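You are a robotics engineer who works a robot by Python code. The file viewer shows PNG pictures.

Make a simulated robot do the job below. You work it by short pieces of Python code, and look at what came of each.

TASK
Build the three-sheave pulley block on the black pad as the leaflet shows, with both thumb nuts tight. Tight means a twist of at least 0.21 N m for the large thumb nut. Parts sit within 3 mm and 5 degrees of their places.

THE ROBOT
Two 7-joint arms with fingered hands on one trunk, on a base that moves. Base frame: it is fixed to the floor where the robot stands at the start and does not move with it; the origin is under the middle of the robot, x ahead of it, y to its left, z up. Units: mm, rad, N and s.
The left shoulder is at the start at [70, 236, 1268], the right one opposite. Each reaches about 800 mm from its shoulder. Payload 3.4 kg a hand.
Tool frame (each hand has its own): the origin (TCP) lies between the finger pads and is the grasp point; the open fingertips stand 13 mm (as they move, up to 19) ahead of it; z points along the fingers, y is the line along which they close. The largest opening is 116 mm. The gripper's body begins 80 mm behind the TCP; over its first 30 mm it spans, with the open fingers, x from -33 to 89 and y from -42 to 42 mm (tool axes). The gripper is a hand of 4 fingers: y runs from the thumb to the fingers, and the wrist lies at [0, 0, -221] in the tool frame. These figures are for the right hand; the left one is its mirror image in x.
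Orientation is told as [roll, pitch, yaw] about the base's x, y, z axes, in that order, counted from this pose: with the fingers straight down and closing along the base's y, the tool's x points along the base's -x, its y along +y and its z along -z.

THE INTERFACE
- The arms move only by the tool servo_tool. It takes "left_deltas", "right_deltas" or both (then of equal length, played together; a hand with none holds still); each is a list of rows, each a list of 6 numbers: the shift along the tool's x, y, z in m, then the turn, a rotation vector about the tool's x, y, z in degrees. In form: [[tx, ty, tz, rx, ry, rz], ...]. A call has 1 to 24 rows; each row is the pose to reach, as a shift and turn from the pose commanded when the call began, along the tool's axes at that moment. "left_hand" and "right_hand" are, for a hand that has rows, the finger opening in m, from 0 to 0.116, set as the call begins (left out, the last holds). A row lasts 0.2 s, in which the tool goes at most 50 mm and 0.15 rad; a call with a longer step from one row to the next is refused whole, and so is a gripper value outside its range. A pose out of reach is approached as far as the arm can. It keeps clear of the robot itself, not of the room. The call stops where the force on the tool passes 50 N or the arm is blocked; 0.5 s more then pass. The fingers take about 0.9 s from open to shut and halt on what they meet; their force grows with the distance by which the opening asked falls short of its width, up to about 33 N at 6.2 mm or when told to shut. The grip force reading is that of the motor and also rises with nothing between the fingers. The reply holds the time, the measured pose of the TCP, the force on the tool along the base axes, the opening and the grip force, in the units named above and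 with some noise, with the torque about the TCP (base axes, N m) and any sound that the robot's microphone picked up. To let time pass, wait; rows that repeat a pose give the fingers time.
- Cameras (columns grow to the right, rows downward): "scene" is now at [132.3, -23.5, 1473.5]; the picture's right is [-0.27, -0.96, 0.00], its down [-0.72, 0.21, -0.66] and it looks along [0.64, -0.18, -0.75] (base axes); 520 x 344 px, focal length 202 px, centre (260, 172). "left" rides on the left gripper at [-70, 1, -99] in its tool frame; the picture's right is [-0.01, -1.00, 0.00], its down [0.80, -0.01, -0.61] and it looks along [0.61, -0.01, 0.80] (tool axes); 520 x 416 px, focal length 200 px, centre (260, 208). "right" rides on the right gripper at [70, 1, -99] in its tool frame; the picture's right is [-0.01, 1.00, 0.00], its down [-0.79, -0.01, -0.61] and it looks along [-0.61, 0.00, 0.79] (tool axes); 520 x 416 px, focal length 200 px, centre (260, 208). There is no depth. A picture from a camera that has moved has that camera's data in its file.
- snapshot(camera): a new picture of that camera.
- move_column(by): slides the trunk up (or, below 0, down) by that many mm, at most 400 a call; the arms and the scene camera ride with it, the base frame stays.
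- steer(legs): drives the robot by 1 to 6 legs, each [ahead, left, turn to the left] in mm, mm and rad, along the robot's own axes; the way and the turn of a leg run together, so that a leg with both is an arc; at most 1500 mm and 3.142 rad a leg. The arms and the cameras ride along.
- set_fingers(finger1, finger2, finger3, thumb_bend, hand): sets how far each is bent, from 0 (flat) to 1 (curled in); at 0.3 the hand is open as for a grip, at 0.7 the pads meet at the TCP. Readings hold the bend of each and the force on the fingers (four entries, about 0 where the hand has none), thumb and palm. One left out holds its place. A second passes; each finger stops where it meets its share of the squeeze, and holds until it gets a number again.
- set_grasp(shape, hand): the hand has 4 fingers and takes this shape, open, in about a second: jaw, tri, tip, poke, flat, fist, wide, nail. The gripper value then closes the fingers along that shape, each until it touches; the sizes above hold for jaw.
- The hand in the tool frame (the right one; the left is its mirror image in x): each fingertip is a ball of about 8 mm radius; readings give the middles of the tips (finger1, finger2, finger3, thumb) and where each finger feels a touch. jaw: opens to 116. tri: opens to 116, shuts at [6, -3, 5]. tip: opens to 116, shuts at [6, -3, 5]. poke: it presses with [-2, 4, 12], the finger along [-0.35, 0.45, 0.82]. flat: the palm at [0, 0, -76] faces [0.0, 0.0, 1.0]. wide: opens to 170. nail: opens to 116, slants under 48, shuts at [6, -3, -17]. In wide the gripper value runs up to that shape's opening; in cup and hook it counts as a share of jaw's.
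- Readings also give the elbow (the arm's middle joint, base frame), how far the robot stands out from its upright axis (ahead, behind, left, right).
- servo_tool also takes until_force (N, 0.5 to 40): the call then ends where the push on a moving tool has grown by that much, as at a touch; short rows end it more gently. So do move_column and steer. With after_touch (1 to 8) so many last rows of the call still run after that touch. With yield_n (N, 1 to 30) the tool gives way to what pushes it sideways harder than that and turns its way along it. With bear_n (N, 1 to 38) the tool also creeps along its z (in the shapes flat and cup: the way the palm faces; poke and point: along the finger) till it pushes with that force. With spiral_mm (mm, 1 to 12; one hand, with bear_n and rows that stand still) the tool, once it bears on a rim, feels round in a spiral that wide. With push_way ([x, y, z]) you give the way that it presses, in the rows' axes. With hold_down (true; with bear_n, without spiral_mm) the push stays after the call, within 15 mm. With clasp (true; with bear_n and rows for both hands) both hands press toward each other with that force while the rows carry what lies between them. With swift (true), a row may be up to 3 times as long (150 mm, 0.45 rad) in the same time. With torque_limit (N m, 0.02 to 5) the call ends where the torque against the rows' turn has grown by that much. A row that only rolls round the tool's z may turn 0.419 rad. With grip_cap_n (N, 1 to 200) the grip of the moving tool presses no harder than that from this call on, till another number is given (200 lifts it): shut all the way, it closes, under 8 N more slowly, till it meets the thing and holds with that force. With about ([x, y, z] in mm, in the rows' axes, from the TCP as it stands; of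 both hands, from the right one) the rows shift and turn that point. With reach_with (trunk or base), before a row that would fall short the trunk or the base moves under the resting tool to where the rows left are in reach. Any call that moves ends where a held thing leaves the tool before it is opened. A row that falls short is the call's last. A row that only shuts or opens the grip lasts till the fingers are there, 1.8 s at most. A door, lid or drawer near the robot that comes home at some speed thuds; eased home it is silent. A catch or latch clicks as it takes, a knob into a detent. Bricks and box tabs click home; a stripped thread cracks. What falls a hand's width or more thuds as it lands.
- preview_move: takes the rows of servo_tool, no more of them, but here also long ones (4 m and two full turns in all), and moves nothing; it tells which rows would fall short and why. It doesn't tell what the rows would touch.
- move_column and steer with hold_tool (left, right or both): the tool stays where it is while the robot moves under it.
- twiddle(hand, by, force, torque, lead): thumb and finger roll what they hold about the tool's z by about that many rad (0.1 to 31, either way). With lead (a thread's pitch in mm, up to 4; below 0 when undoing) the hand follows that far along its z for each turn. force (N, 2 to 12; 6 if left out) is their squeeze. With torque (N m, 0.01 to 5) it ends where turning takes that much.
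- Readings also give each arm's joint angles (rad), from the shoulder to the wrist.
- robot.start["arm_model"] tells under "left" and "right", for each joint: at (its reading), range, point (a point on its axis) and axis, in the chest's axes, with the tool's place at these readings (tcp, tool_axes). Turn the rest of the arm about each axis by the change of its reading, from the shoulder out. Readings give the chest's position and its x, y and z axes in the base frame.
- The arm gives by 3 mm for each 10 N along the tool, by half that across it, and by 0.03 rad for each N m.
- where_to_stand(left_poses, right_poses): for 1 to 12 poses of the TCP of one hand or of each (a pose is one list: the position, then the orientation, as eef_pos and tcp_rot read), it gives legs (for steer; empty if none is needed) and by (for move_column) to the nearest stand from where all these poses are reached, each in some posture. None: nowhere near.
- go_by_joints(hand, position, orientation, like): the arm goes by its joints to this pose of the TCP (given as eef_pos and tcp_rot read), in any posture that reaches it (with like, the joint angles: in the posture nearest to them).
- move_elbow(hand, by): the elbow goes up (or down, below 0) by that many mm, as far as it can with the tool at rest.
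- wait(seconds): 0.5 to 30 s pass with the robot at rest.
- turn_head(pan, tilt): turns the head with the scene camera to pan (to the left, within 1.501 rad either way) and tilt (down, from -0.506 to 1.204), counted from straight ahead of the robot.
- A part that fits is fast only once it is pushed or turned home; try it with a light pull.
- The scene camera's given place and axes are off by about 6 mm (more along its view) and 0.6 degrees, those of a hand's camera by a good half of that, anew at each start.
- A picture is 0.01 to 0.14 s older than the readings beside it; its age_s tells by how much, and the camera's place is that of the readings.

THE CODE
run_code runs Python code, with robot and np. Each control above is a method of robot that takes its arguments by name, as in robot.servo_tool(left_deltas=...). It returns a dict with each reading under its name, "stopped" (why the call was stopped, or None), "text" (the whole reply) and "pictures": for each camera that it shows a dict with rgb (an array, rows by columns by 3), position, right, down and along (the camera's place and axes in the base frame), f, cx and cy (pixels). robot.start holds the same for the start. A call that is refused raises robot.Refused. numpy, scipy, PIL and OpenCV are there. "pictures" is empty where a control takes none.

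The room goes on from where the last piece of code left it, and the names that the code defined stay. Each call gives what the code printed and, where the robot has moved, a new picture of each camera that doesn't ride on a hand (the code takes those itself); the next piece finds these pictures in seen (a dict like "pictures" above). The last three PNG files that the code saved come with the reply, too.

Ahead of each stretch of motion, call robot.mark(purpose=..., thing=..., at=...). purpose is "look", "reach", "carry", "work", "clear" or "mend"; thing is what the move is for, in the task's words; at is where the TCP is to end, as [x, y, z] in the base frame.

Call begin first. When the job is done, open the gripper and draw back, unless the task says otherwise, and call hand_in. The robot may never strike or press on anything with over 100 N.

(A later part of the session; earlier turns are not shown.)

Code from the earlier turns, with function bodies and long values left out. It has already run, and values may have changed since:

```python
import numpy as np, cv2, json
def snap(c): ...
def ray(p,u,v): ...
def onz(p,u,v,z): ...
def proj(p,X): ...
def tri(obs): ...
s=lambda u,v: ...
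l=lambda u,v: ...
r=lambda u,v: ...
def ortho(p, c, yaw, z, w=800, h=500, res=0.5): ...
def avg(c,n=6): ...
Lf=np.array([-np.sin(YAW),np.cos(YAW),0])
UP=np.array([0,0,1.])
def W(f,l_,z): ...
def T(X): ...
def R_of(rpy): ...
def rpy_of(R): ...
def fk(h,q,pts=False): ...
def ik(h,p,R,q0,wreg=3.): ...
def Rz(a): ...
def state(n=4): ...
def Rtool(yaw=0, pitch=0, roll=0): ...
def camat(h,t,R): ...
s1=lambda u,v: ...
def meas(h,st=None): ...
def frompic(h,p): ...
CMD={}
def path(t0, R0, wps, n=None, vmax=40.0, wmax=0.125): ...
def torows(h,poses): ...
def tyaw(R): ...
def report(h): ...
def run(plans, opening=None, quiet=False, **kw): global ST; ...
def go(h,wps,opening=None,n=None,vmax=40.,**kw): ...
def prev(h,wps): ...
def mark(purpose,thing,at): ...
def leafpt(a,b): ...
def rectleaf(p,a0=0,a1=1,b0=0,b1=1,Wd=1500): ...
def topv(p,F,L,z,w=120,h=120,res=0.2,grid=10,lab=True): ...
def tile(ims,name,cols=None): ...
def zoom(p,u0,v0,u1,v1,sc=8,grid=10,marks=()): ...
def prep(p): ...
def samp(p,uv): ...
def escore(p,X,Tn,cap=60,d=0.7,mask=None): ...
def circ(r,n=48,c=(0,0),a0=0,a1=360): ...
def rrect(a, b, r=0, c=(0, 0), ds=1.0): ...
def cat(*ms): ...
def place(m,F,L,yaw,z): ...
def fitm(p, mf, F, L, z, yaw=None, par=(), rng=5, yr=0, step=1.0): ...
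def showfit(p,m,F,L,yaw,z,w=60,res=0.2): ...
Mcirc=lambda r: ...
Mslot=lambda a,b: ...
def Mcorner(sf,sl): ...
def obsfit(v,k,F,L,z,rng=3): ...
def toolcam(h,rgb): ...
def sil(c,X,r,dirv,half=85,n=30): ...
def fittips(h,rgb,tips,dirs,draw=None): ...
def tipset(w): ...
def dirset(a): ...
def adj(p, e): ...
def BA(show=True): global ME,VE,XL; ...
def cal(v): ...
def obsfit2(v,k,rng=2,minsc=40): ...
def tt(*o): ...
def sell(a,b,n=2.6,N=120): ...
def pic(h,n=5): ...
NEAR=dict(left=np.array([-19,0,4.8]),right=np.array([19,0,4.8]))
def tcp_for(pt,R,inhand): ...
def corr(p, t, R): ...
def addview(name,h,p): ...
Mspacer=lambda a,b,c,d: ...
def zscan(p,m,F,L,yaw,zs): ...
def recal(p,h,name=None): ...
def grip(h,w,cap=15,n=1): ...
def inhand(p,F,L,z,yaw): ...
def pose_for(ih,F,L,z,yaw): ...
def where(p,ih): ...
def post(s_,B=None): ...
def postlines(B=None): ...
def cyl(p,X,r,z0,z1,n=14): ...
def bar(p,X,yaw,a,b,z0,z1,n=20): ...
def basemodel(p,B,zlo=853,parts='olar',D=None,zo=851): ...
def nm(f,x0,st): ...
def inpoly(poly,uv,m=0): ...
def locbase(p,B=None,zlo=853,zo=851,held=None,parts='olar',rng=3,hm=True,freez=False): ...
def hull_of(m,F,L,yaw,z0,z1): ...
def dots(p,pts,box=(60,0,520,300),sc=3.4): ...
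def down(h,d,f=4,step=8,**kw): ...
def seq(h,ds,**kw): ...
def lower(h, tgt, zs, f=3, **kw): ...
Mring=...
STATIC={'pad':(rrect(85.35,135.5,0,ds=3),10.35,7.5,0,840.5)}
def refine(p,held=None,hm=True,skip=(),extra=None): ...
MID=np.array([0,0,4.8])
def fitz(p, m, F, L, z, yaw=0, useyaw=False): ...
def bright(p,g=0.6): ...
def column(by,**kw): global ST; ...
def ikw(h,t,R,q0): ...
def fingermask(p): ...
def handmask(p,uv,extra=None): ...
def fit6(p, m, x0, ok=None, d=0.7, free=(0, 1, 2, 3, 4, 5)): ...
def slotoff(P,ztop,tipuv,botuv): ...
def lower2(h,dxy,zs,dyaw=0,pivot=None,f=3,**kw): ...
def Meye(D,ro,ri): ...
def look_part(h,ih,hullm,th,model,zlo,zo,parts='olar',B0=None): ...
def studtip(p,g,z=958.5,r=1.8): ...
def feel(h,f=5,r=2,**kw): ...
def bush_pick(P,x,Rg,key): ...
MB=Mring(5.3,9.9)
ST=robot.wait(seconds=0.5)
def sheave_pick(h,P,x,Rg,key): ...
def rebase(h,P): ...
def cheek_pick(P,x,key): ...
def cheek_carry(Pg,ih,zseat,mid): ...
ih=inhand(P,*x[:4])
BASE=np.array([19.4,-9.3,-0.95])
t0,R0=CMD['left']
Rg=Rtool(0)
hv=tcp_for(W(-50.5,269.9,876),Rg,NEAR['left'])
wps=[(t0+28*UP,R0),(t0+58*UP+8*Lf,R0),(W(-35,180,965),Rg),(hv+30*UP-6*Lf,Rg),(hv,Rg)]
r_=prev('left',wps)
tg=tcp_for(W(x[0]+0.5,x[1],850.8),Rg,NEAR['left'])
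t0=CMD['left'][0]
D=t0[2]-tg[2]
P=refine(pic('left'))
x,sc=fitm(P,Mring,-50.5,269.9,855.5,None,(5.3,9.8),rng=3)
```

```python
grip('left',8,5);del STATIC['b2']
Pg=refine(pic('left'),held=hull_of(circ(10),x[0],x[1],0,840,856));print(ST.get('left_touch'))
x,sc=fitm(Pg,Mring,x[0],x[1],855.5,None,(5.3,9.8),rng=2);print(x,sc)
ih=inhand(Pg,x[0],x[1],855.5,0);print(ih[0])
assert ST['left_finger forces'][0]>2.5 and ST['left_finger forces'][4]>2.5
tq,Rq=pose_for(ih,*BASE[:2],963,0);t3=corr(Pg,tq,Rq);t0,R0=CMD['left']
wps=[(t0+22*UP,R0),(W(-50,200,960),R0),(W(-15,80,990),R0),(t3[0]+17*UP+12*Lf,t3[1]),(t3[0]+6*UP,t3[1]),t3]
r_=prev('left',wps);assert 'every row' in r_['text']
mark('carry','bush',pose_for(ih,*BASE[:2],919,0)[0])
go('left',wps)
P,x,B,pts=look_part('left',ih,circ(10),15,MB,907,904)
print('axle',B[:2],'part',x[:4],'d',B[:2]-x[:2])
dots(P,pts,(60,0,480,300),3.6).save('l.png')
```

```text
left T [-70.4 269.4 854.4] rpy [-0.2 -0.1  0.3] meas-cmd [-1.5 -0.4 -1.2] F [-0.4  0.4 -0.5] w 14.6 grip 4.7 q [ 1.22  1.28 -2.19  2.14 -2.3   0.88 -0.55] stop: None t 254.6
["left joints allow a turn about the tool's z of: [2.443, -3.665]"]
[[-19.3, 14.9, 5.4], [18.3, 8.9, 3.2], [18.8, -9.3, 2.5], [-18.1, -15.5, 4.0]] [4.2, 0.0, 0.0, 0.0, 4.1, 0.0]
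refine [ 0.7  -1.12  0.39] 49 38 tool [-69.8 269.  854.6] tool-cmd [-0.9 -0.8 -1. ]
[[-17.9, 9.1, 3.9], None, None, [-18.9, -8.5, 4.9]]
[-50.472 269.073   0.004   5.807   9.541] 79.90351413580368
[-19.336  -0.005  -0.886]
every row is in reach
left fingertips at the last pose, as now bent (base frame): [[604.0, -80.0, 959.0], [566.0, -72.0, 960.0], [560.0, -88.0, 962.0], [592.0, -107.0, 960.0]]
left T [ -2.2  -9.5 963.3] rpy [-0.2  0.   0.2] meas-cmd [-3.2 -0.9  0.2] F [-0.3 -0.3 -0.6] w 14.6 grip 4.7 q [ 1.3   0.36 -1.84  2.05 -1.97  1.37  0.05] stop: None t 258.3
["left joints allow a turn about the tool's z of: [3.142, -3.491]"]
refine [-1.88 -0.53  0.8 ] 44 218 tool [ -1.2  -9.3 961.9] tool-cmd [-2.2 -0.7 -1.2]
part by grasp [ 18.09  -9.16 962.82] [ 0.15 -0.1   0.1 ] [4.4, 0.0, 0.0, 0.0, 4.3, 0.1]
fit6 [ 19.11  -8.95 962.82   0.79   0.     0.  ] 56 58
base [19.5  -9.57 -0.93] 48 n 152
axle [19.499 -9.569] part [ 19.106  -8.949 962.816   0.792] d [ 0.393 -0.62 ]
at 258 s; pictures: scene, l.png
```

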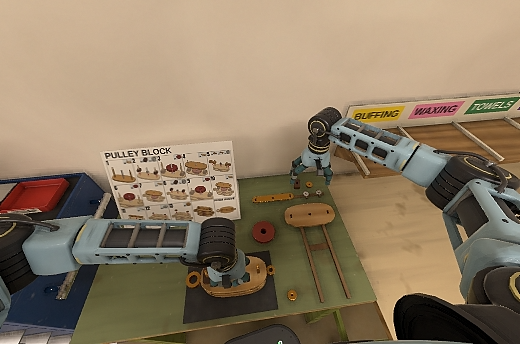

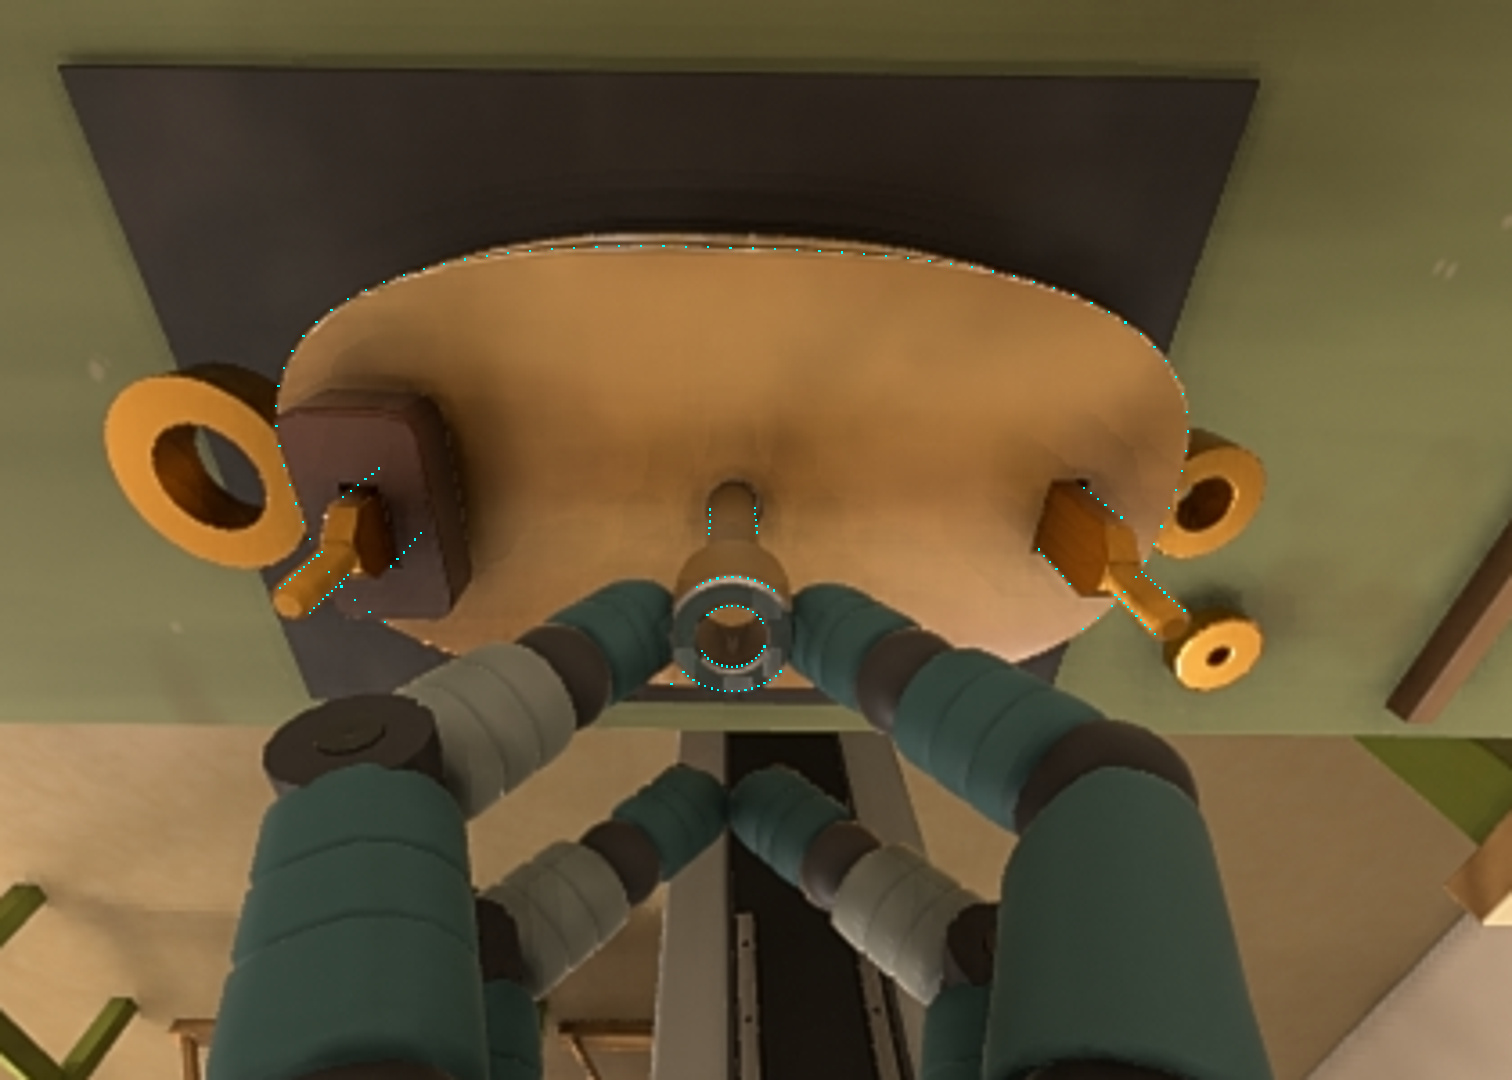

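```python
rebase('left',P);ih=inhand(P,*x[:3],0)
lower2('left',np.array([0.5,-0.4]),[2,4,6,8,10,12.5,16,21,26,31,36,40,42.5,44,45.5],f=3)
P=refine(pic('left'),held=hull_of(circ(10),19.5,-9.5,0,904,925));print(where(P,ih),ST['left_finger forces'])
zoom(P,60,0,480,300,3.6,0).save('l.png')
```

```text
left T [ -1.7  -8.3 921.6] rpy [-0.1  0.   0.2] meas-cmd [0. 0. 0.] F [-0.5  0.7  1.7] w 13.3 grip 5.5 q [ 1.23  0.34 -1.9   1.96 -2.05  1.3   0.04] stop: stopped in row 15 (left hand): the force on the tool changed by as much as was asked; the commanded pose now lies on the row's line, as far along as the tool got t 262.0
["left joints allow a turn about the tool's z of: [3.142, -3.665]", "stopped in row 15 (left hand): the force on the tool changed by as much as was asked; the commanded pose now lies on the row's line, as far along as the tool got"]
refine [-0.42  0.08 -0.59] 35 211 tool [ -0.5  -8.7 921. ] tool-cmd [ 1.2 -0.4 -0.6]
(array([ 19.839,  -8.407, 921.86 ]), array([-0.102,  0.03 , -0.052])) [5.3, 0.0, 0.0, 0.0, 4.9, 0.1]
at 262 s; pictures: scene, l.png
```

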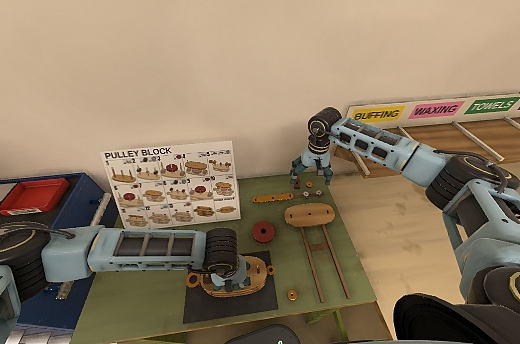

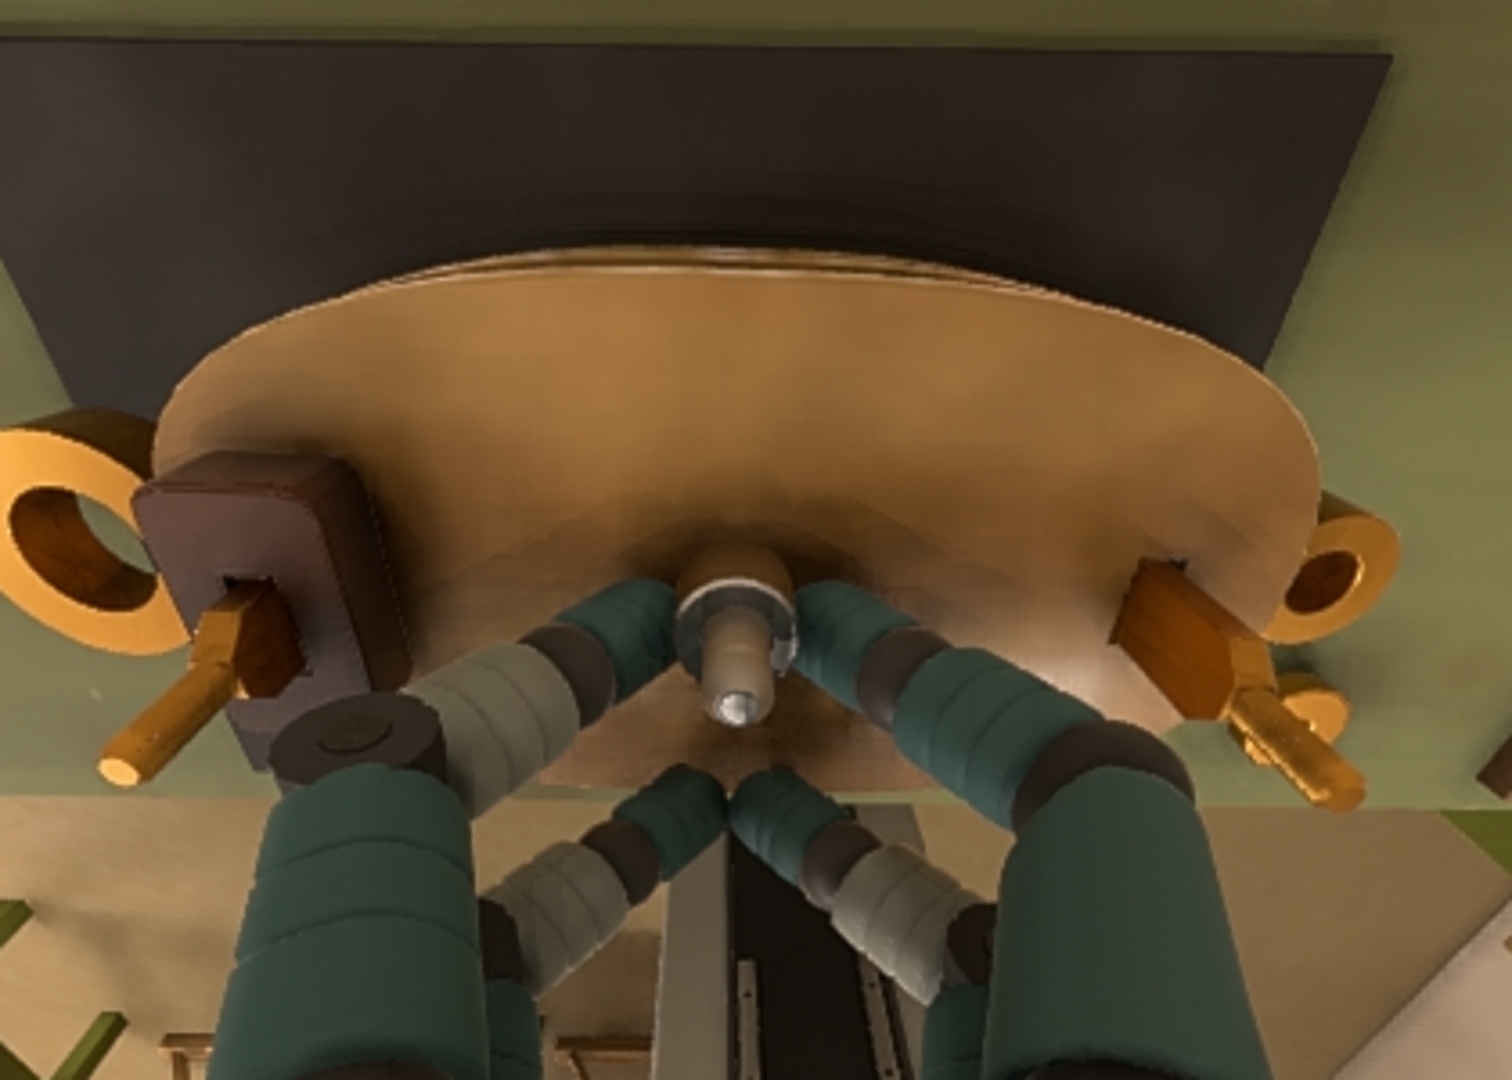

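```python
t0,R0=CMD['left']
wps=[(t0+30*UP,R0),(t0+66*UP+6*Lf,R0),(W(0,120,1035),R0),(W(0,250,1060),R0)]
r_=prev('left',wps);assert 'every row' in r_['text']
mark('clear','bush',wps[-1][0])
grip('left',27,5)
Pb=refine(pic('left'),held=hull_of(circ(10),19.5,-9.5,0,904,925));zoom(Pb,200,100,330,220,8,5).save('l.png')
go('left',wps)
PR=refine(pic('right',8));zoom(PR,0,0,520,416,3,0).save('r.png')
```

```text
every row is in reach
left fingertips at the last pose, as now bent (base frame): [[700.0, 160.0, 1054.0], [662.0, 167.0, 1057.0], [656.0, 152.0, 1057.0], [688.0, 132.0, 1054.0]]
left T [ -2.8  -8.4 921.6] rpy [-0.1  0.   0.2] meas-cmd [-1.1 -0.1  0. ] F [-0.2 -0.4  0.2] w 26.7 grip 0.1 q [ 1.23  0.34 -1.91  1.96 -2.05  1.3   0.04] stop: None t 263.2
["left joints allow a turn about the tool's z of: [3.142, -3.665]"]
[[-18.9, 23.1, 5.2], [19.2, 21.5, 3.9], [19.1, -20.8, 3.9], [-18.0, -22.4, 5.2]] [0.3, 0.1, 0.0, 0.0, 0.0, 0.1]
refine [ 0.35 -0.89 -0.08] 33 213 tool [ -1.4  -8.9 920.4] tool-cmd [ 0.3 -0.6 -1.2]
left T [  -0.2  250.  1060.1] rpy [-0.1 -0.1  0.2] meas-cmd [-0.2  0.   0.1] F [-0.1  0.3 -0.3] w 26.6 grip 0.1 q [ 1.5   1.4  -1.7   2.38 -1.72  1.44 -0.72] stop: None t 266.8
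["left joints allow a turn about the tool's z of: [2.269, -3.665]"]
refine [ 0.44 -0.85 -0.37] 46 84 tool [ 265.1 -289.2 1004.9] tool-cmd [ 0.1 -1.2 -0.1]
at 267 s; pictures: scene, l.png, r.png
```

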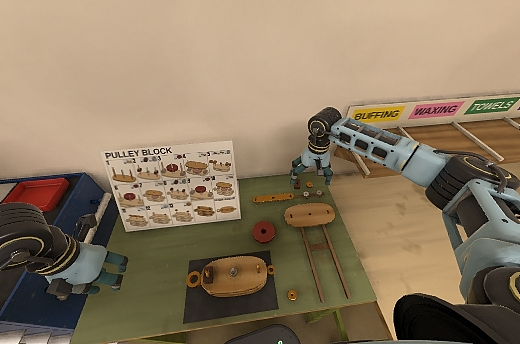

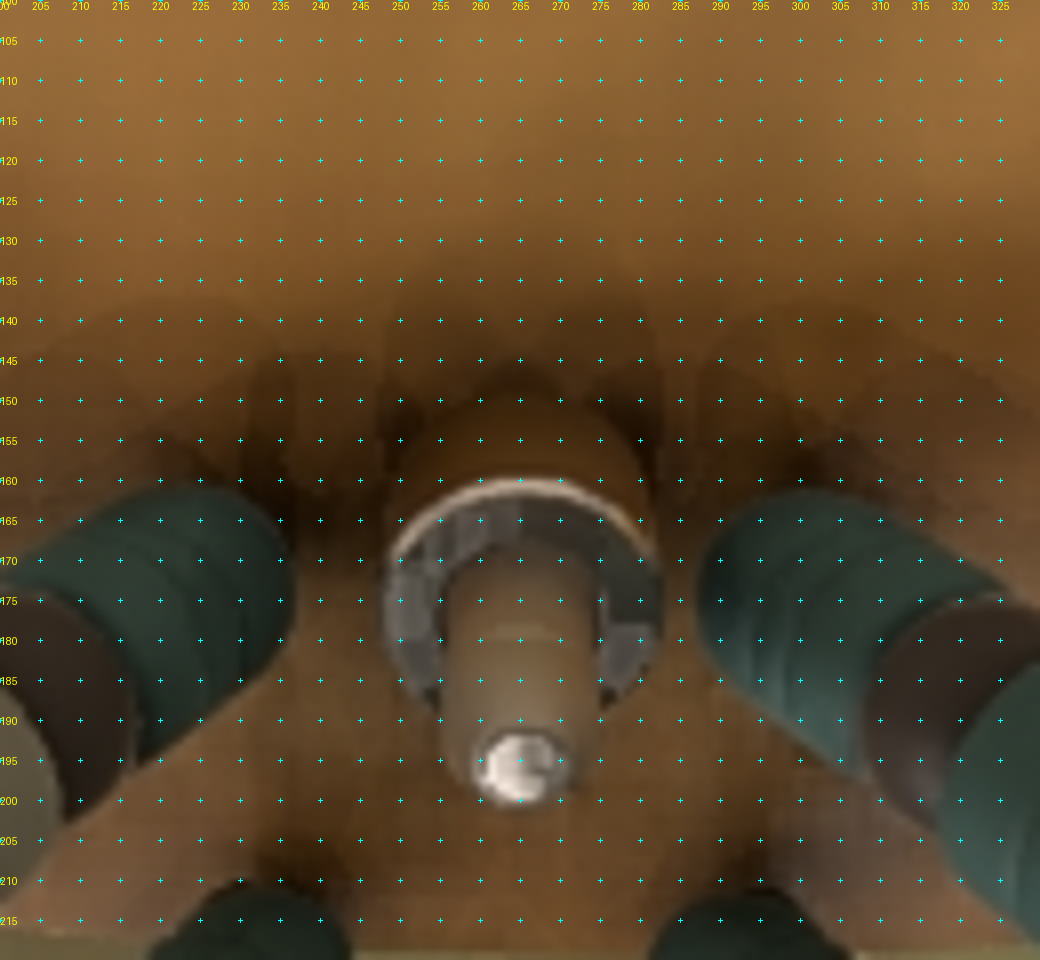

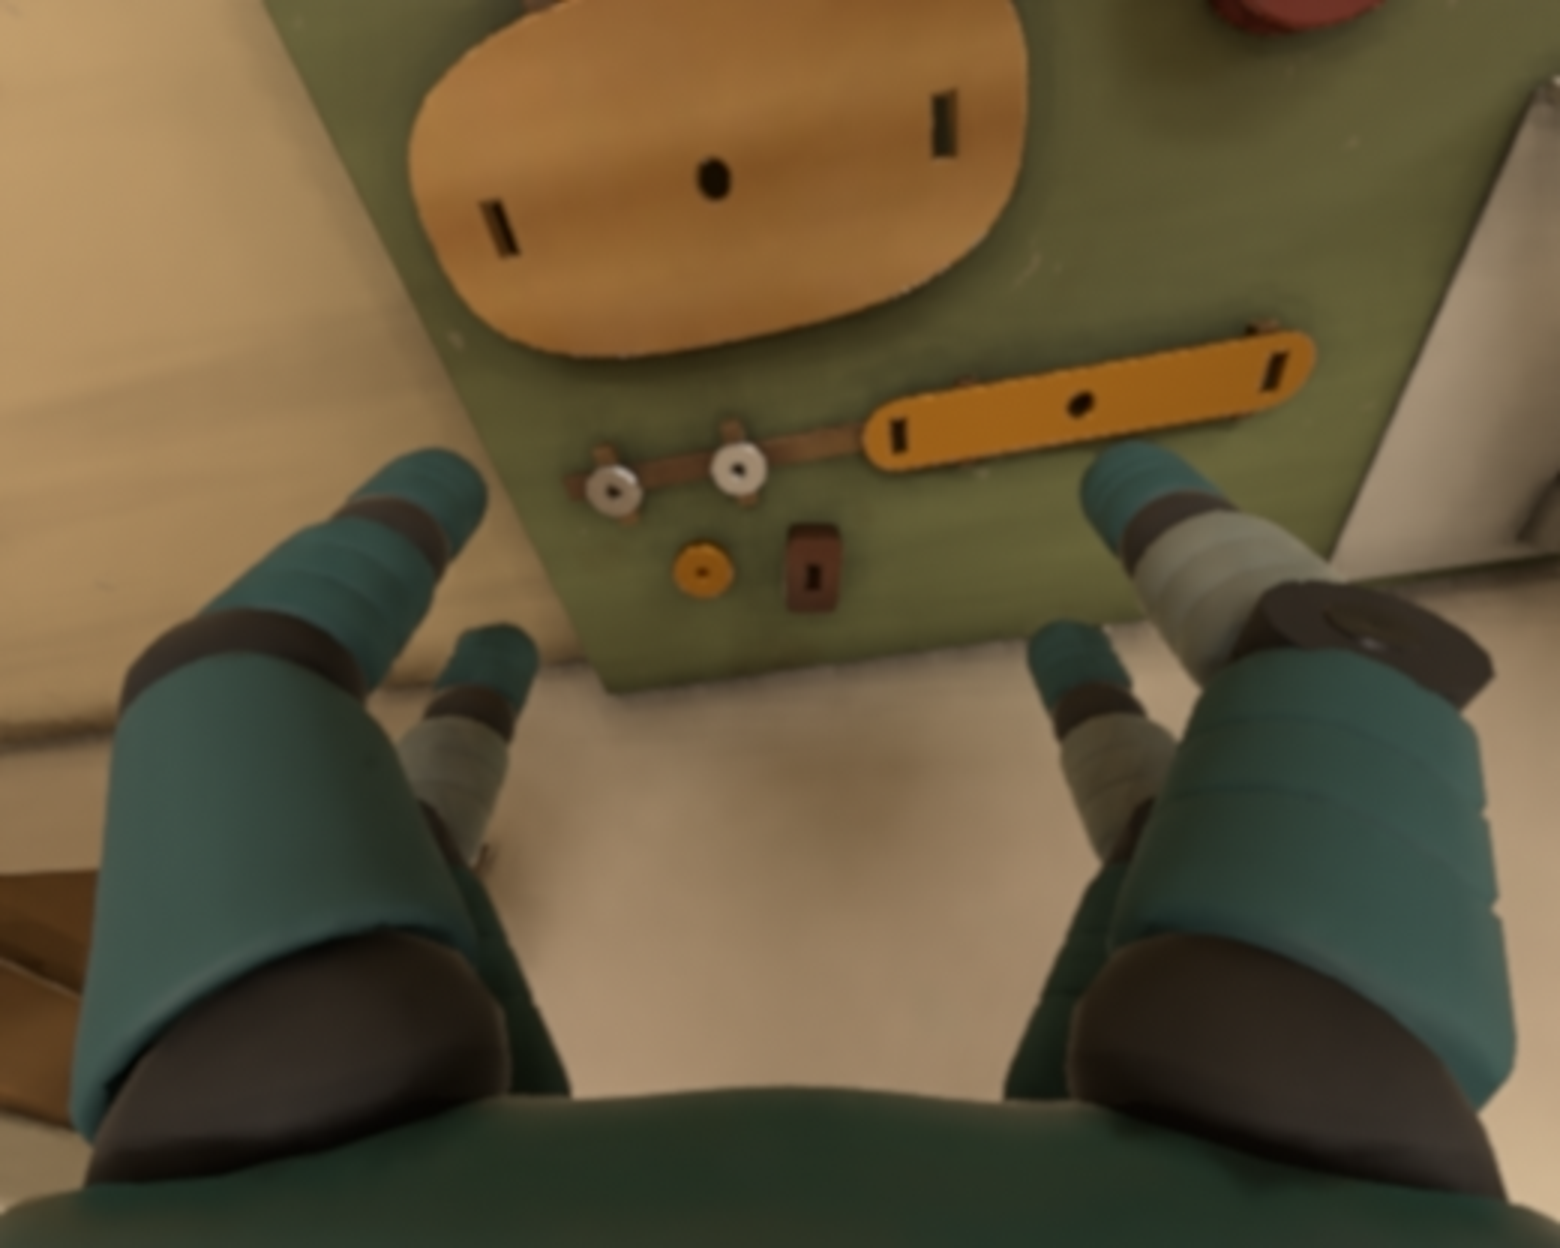

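```python
for uv in [(609,693),(800,668),(1130,622),(1400,578)]: print('edge',T(onz(PR,uv[0]/3,uv[1]/3,840.5)).round(1))
for uv in [(570,610),(400,280)]: print('side',T(onz(PR,uv[0]/3,uv[1]/3,840.5)).round(1))
for uv in [(0,748),(580,662)]: print('floor-wall',T(onz(PR,uv[0]/3,uv[1]/3,0)).round(1))
xs4,sc=fitm(PR,Mspacer,358.5,-289.7,856.5,-11,(20.3,12.8,7.6,3.2),rng=3,yr=6);print('S4',xs4,sc)
for nme,uv,z,par in [('w2',(615,489),854,(3,11)),('w1',(741,468),854,(3,11)),('nut2',(704,570),852.3,(2.9,14))]:
    X=T(onz(PR,uv[0]/3,uv[1]/3,z));xx,sc=fitm(PR,Mring,X[0],X[1],z,None,par,rng=2);print(nme,X.round(1),xx.round(2),sc)
topv(PR,330,-310,854,200,180,0.15).save('t.png')
S=pic('scene');zoom(S,260,90,380,220,9,10).save('s.png')
```

```text
edge [ 425.7 -420.1  840.5]
edge [ 427.5 -307.6  840.5]
edge [ 428.3 -129.3  840.5]
edge [424.6   0.9 840.5]
side [ 365.  -418.9  840.5]
side [ 211.1 -421.3  840.5]
floor-wall [ 1050.3 -2570.9     0. ]
floor-wall [1053.4 -920.4    0. ]
S4 [ 358.129 -290.283  -10.176   20.803   12.636    7.002    3.19 ] 31.323884963989258
w2 [ 299.3 -367.3  854. ] [ 300.41 -368.25    0.01    2.55   11.57] 54.59348357705702
w1 [ 300.  -312.1  854. ] [ 300.59 -313.04    0.02    2.39   11.4 ] 65.73727403085938
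nut2 [ 347.1 -340.9  852.3] [ 348.24 -341.67   -0.      2.65   14.08] 42.49804329739463
at 267 s; pictures: t.png, s.png
```

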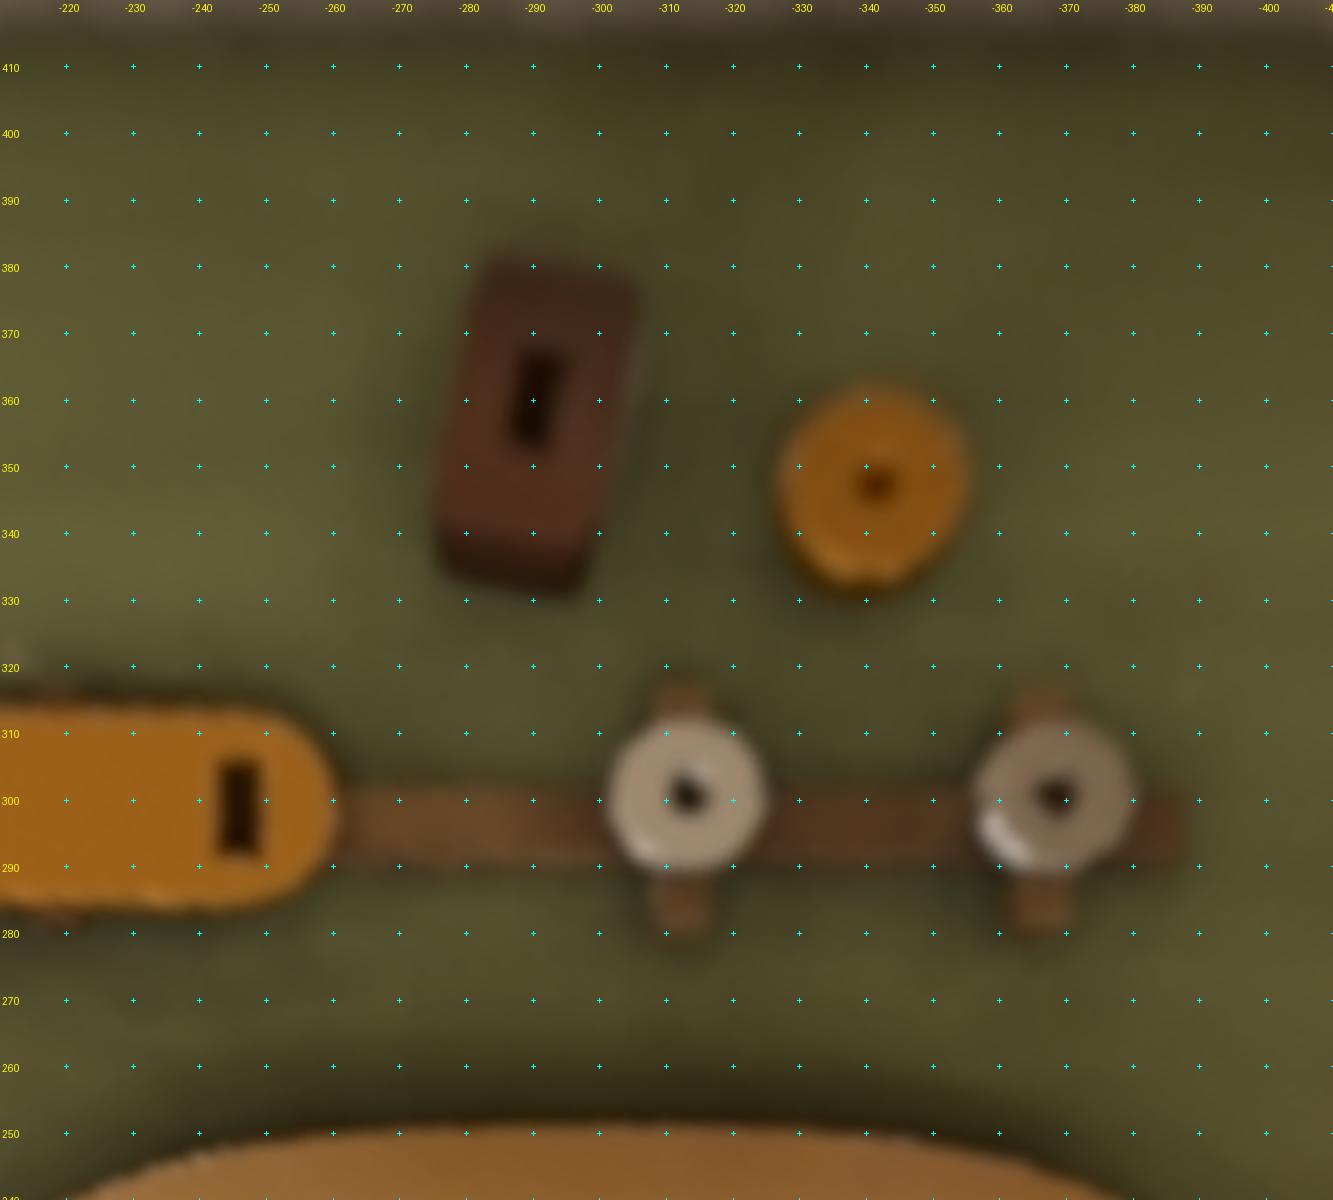

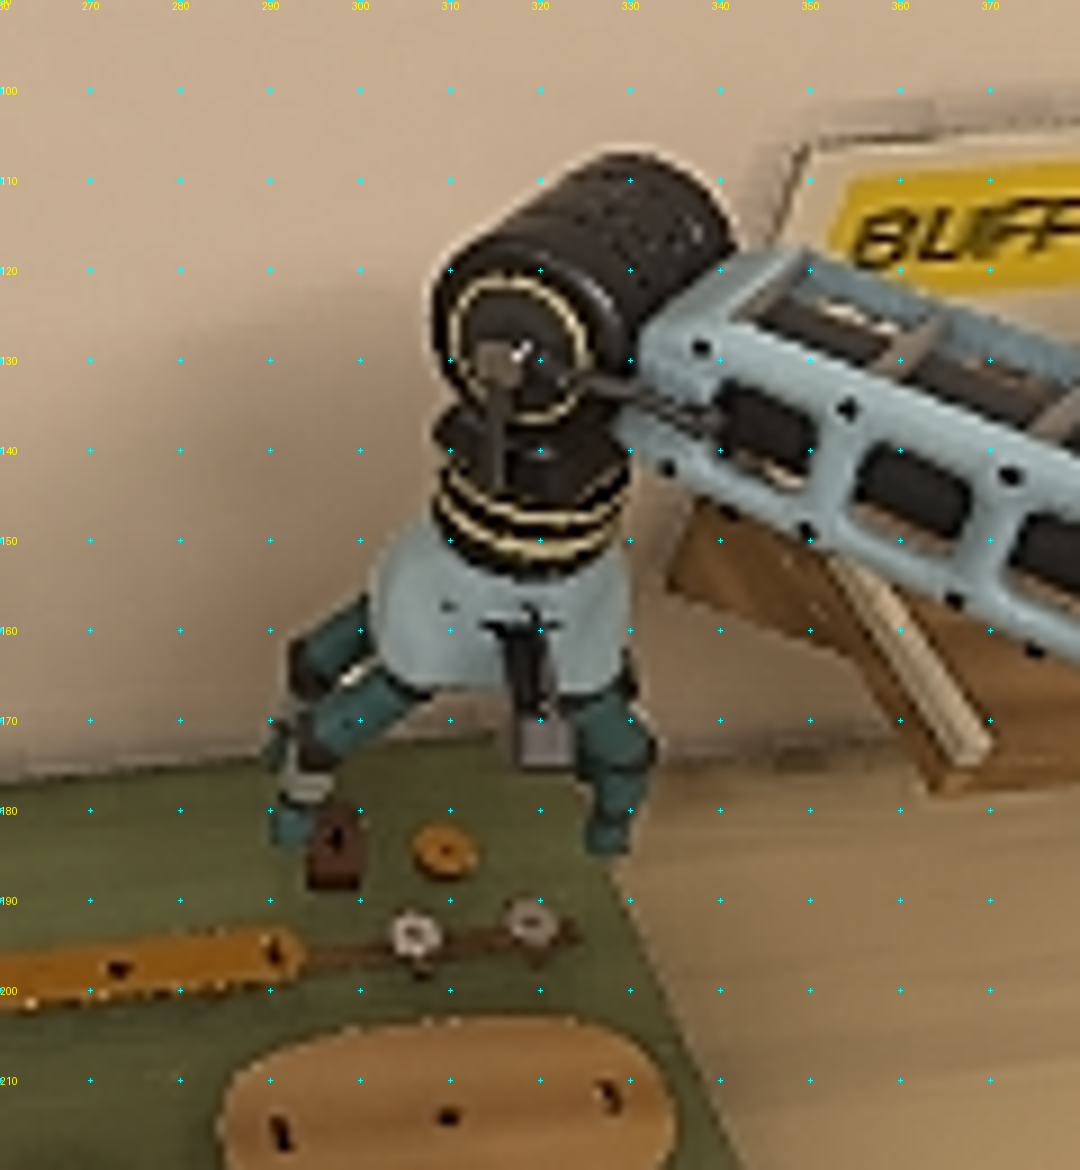

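```python
for uv in [(340,174),(358,172.5)]: print('floor-wall',T(onz(S,*uv,0)).round(0))
STATIC['S4']=(STATIC['S4'][0],358.1,-290.3,-10.2,856.5)
mark('reach','spacer',W(358,-290,856))
column(-90)
for h in CMD: report(h)
PR2=refine(pic('right',8));zoom(PR2,0,0,520,416,3,0).save('r.png')
for pit in (0,4,8):
    Rg=Rtool(-10.2,pit);print(pit,T(tcp_for(W(0,0,0),Rg,np.array([0,0,221.]))))
    prev('right',[(tcp_for(W(358.1,-290.3,885),Rg,MID),Rg),(tcp_for(W(358.1,-290.3,850.7),Rg,MID),Rg)])
```

```text
floor-wall [ 1063. -1025.     0.]
floor-wall [ 1058. -1213.    -0.]
left [ -0.4   0.6 -89.7]
right [ -0.1   0.2 -88.1]
None [292.1, -28.9, 1244.8]
left T [ -0.6 250.6 970.4] rpy [-0.2 -0.2  0.3] meas-cmd [-0.6  0.6  0.4] F [-0.4 -0.5  0.4] w 26.6 grip 0.0 q [ 1.58  1.4  -1.78  2.38 -1.72  1.42 -0.72] stop: None t 268.4
right T [ 264.  -288.4  915.2] rpy [  0.4  -0.1 -10. ] meas-cmd [-1.  -0.4  0.2] F [ 0.  -1.2 -0.5] w 101.3 grip 0.0 q [ 1.07  0.91 -1.2   1.48 -1.86  1.5   2.41] stop: None t 268.4
refine [ 1.99 -0.11 -0.53] 48 76 tool [ 265.5 -289.1  914.9] tool-cmd [ 0.5 -1.1 -0.1]
0 [  0.   0. 221.]
every row is in reach
right fingertips at the last pose, as now bent (base frame): [[828.0, -420.0, 851.0], [861.0, -440.0, 851.0], [799.0, -541.0, 850.0], [767.0, -521.0, 850.0]]
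4 [-15.173   2.73  220.462]
every row is in reach
right fingertips at the last pose, as now bent (base frame): [[828.0, -420.0, 849.0], [861.0, -440.0, 852.0], [799.0, -541.0, 851.0], [767.0, -521.0, 849.0]]
8 [-30.271   5.447 218.849]
every row is in reach
right fingertips at the last pose, as now bent (base frame): [[828.0, -420.0, 848.0], [860.0, -440.0, 853.0], [799.0, -541.0, 853.0], [767.0, -521.0, 847.0]]
at 268 s; pictures: scene, r.png
```

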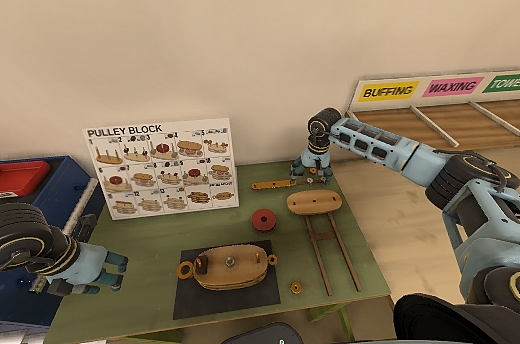

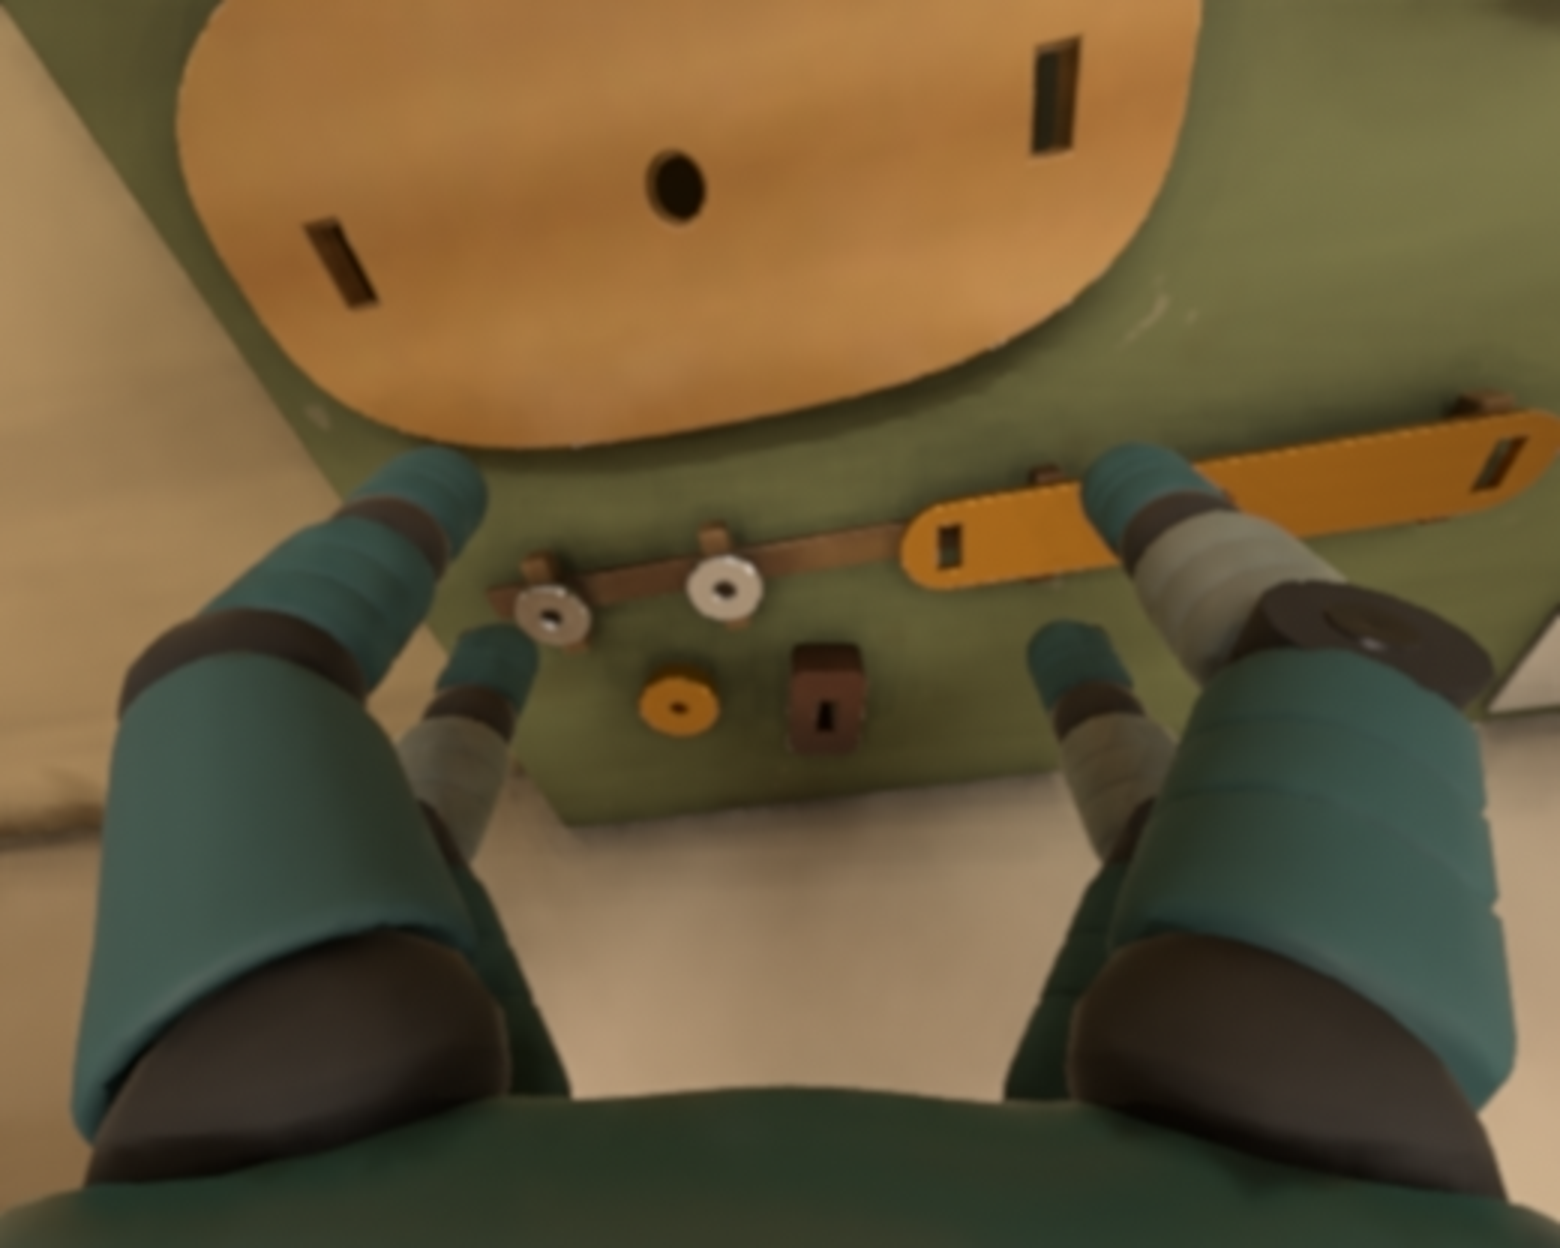

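```python
def both(mf,F,L,z,par,yaw=None,ps=None):
    ps=ps or (PR,PR2)
    n=len(par)
    def f(x):
        m=place(mf(*x[3:3+n]),x[0],x[1],x[3+n] if yaw is not None else 0,x[2]);tot=0
        for p in ps:
            ok=handmask(p,proj(p,m[0]));tot+=escore(p,m[0][ok],m[1][ok])
        return -tot
    x0=[F,L,z,*par]+([yaw] if yaw is not None else [])
    x,sc=nm(f,x0,[.5,.5,.8]+[.3]*n+([1] if yaw is not None else []));x,sc=nm(f,x,[.3,.3,.5]+[.2]*n+([.5] if yaw is not None else []));return x.round(2),round(sc)
print('w1',both(Mring,300.5,-313,854,(2.9,11.3)))
print('w2',both(Mring,300.4,-368,854,(2.9,11.3)))
print('nut2',both(Mring,348,-341.5,852.3,(2.8,14)))
print('S4',both(Mspacer,358.1,-290.3,856.5,(20.4,12.8,7.4,3.2),-10))
print('w1 hole',tt((PR,739/3,469/3),(PR2,725/3,589/3)))
print('w2 hole',tt((PR,614/3,491/3),(PR2,551/3,616/3)))
print('strap slot R',tt((PR,899/3,435/3),(PR2,950/3,546/3)))
print('strap slot L',tt((PR,1275/3,371/3),(PR2,1500/3,463/3)))
tile([zoom(PR2,155,165,305,260,10,10)],'z.png')
for pit in (0,5):
    Rg=Rtool(-10.2,pit)
    prev('right',[(tcp_for(W(358.1,-290.3,885),Rg,NEAR['right']),Rg),(tcp_for(W(358.1,-290.3,850.7),Rg,NEAR['right']),Rg)])
```

```text
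w1 (array([ 300.4 , -312.8 ,  854.59,    2.66,   11.32]), 132)
w2 (array([ 300.38, -367.97,  854.36,    2.53,   11.5 ]), 109)
nut2 (array([ 347.82, -341.2 ,  853.11,    2.65,   13.95]), 92)
S4 (array([ 358.18, -290.14,  856.39,   21.  ,   12.41,    7.35,    2.8 ,  -11.62]), 59)
w1 hole (array([ 300. , -312.8,  854.8]), [[0.1, 0.0], [-0.1, -0.0]])
w2 hole (array([ 299.3, -367.4,  855.9]), [[0.0, 0.0], [0.0, -0.0]])
strap slot R (array([ 298.4, -245.7,  853.2]), [[0.0, 0.0], [-0.0, 0.0]])
strap slot L (array([ 300.3, -101.6,  852.5]), [[0.1, -0.1], [-0.2, 0.2]])
right hand would fall short: row 5, 6 (row 5: the arm is stretched; short by 17.0 mm and 0.0 rad; the last pose is in reach with the trunk moved by -50.0 mm; with reach_with the robot looks for a place from which the rows are in reach)
right fingertips at the last pose, as now bent (base frame): [[844.0, -430.0, 851.0], [877.0, -450.0, 851.0], [815.0, -551.0, 850.0], [783.0, -531.0, 850.0]]
every row is in reach
right fingertips at the last pose, as now bent (base frame): [[844.0, -430.0, 851.0], [877.0, -450.0, 854.0], [815.0, -551.0, 853.0], [783.0, -531.0, 850.0]]
at 268 s; pictures: scene, z.png
```

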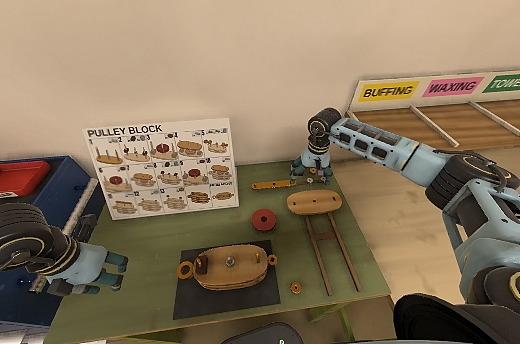

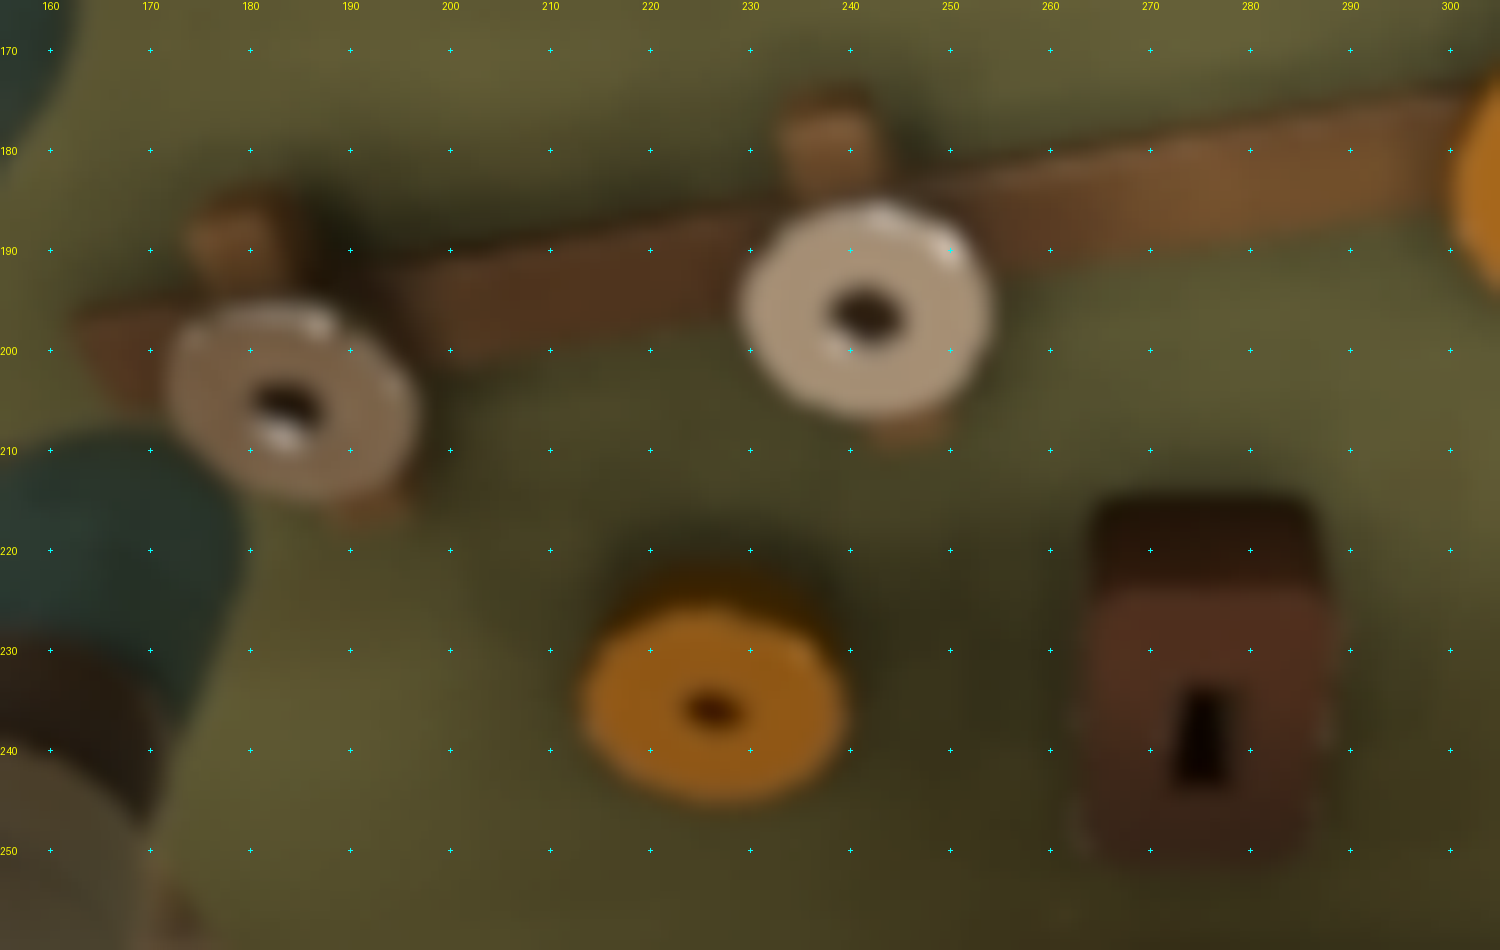

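```python
pr=post(-1)
for pit,ihd in ((5,NEAR['right']),(0,MID)):
    Rg=Rtool(-10.5,pit);Rp=Rtool(179,pit)
    w=[(tcp_for(W(358.1,-290.3,850.7),Rg,ihd),Rg),(W(330,-280,910),Rg),(W(220,-230,985),Rtool(55,pit)),(W(90,-150,1000),Rtool(120,pit)),(tcp_for(W(*pr,977),Rp,ihd),Rp),(tcp_for(W(*pr,914),Rp,ihd),Rp)]
    print(pit);prev('right',w)
print(robot.start['arm_model']['right'])
```

```text
5
right hand would fall short: row 22, 23, 24 (row 22: the arm would meet the robot's body; short by 6.0 mm and 2.443 rad; another posture of the arm reaches the last pose; with reach_with the robot looks for a place from which the rows are in reach)
right fingertips at the last pose, as now bent (base frame): [[551.0, -216.0, 914.0], [516.0, -202.0, 917.0], [560.0, -93.0, 917.0], [595.0, -107.0, 914.0]]
0
right hand would fall short: row 22, 23, 24 (row 22: joint 3, 7 at its end (1 is at the shoulder); short by 2.0 mm and 2.635 rad; another posture of the arm reaches the last pose; with reach_with the robot looks for a place from which the rows are in reach)
right fingertips at the last pose, as now bent (base frame): [[568.0, -224.0, 914.0], [533.0, -209.0, 914.0], [578.0, -100.0, 914.0], [613.0, -114.0, 914.0]]
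{'at': [0.0672, 2.36911, 0.20316, 2.17625, -0.75922, 1.33029, 2.1307], 'range': [[-1.15192, 2.96706], [-0.40143, 2.56563], [-2.56563, 2.56563], [0.03491, 2.51327], [-2.86234, 2.86234], [-2.00713, 2.00713], [-3.00197, 3.00197]], 'point': [[67.3, -168.4, 0.3], [67.3, -235.3, 0.4], [63.2, -292.5, 59.0], [81.4, -421.9, 201.9], [176.0, -385.9, 199.2], [346.0, -279.4, 150.6], [346.2, -279.5, 95.6]], 'axis': [[0.0, -1.0, 0.0006], [-0.9976, 0.0, -0.0693], [-0.0496, -0.6974, 0.7149], [-0.2486, 0.7019, 0.6675], [0.8236, 0.5159, -0.2357], [-0.5313, 0.8472, -0.0021], [0.0033, -0.0004, -1.0]], 'slides': [False, False, False, False, False, False, False], 'tcp': [346.7, -279.5, -70.8], 'tool_axes': [[-1.0, -0.0002, -0.0033], [-0.0002, 1.0, -0.0004], [0.0033, -0.0004, -1.0]]}
at 268 s; pictures: scene
```

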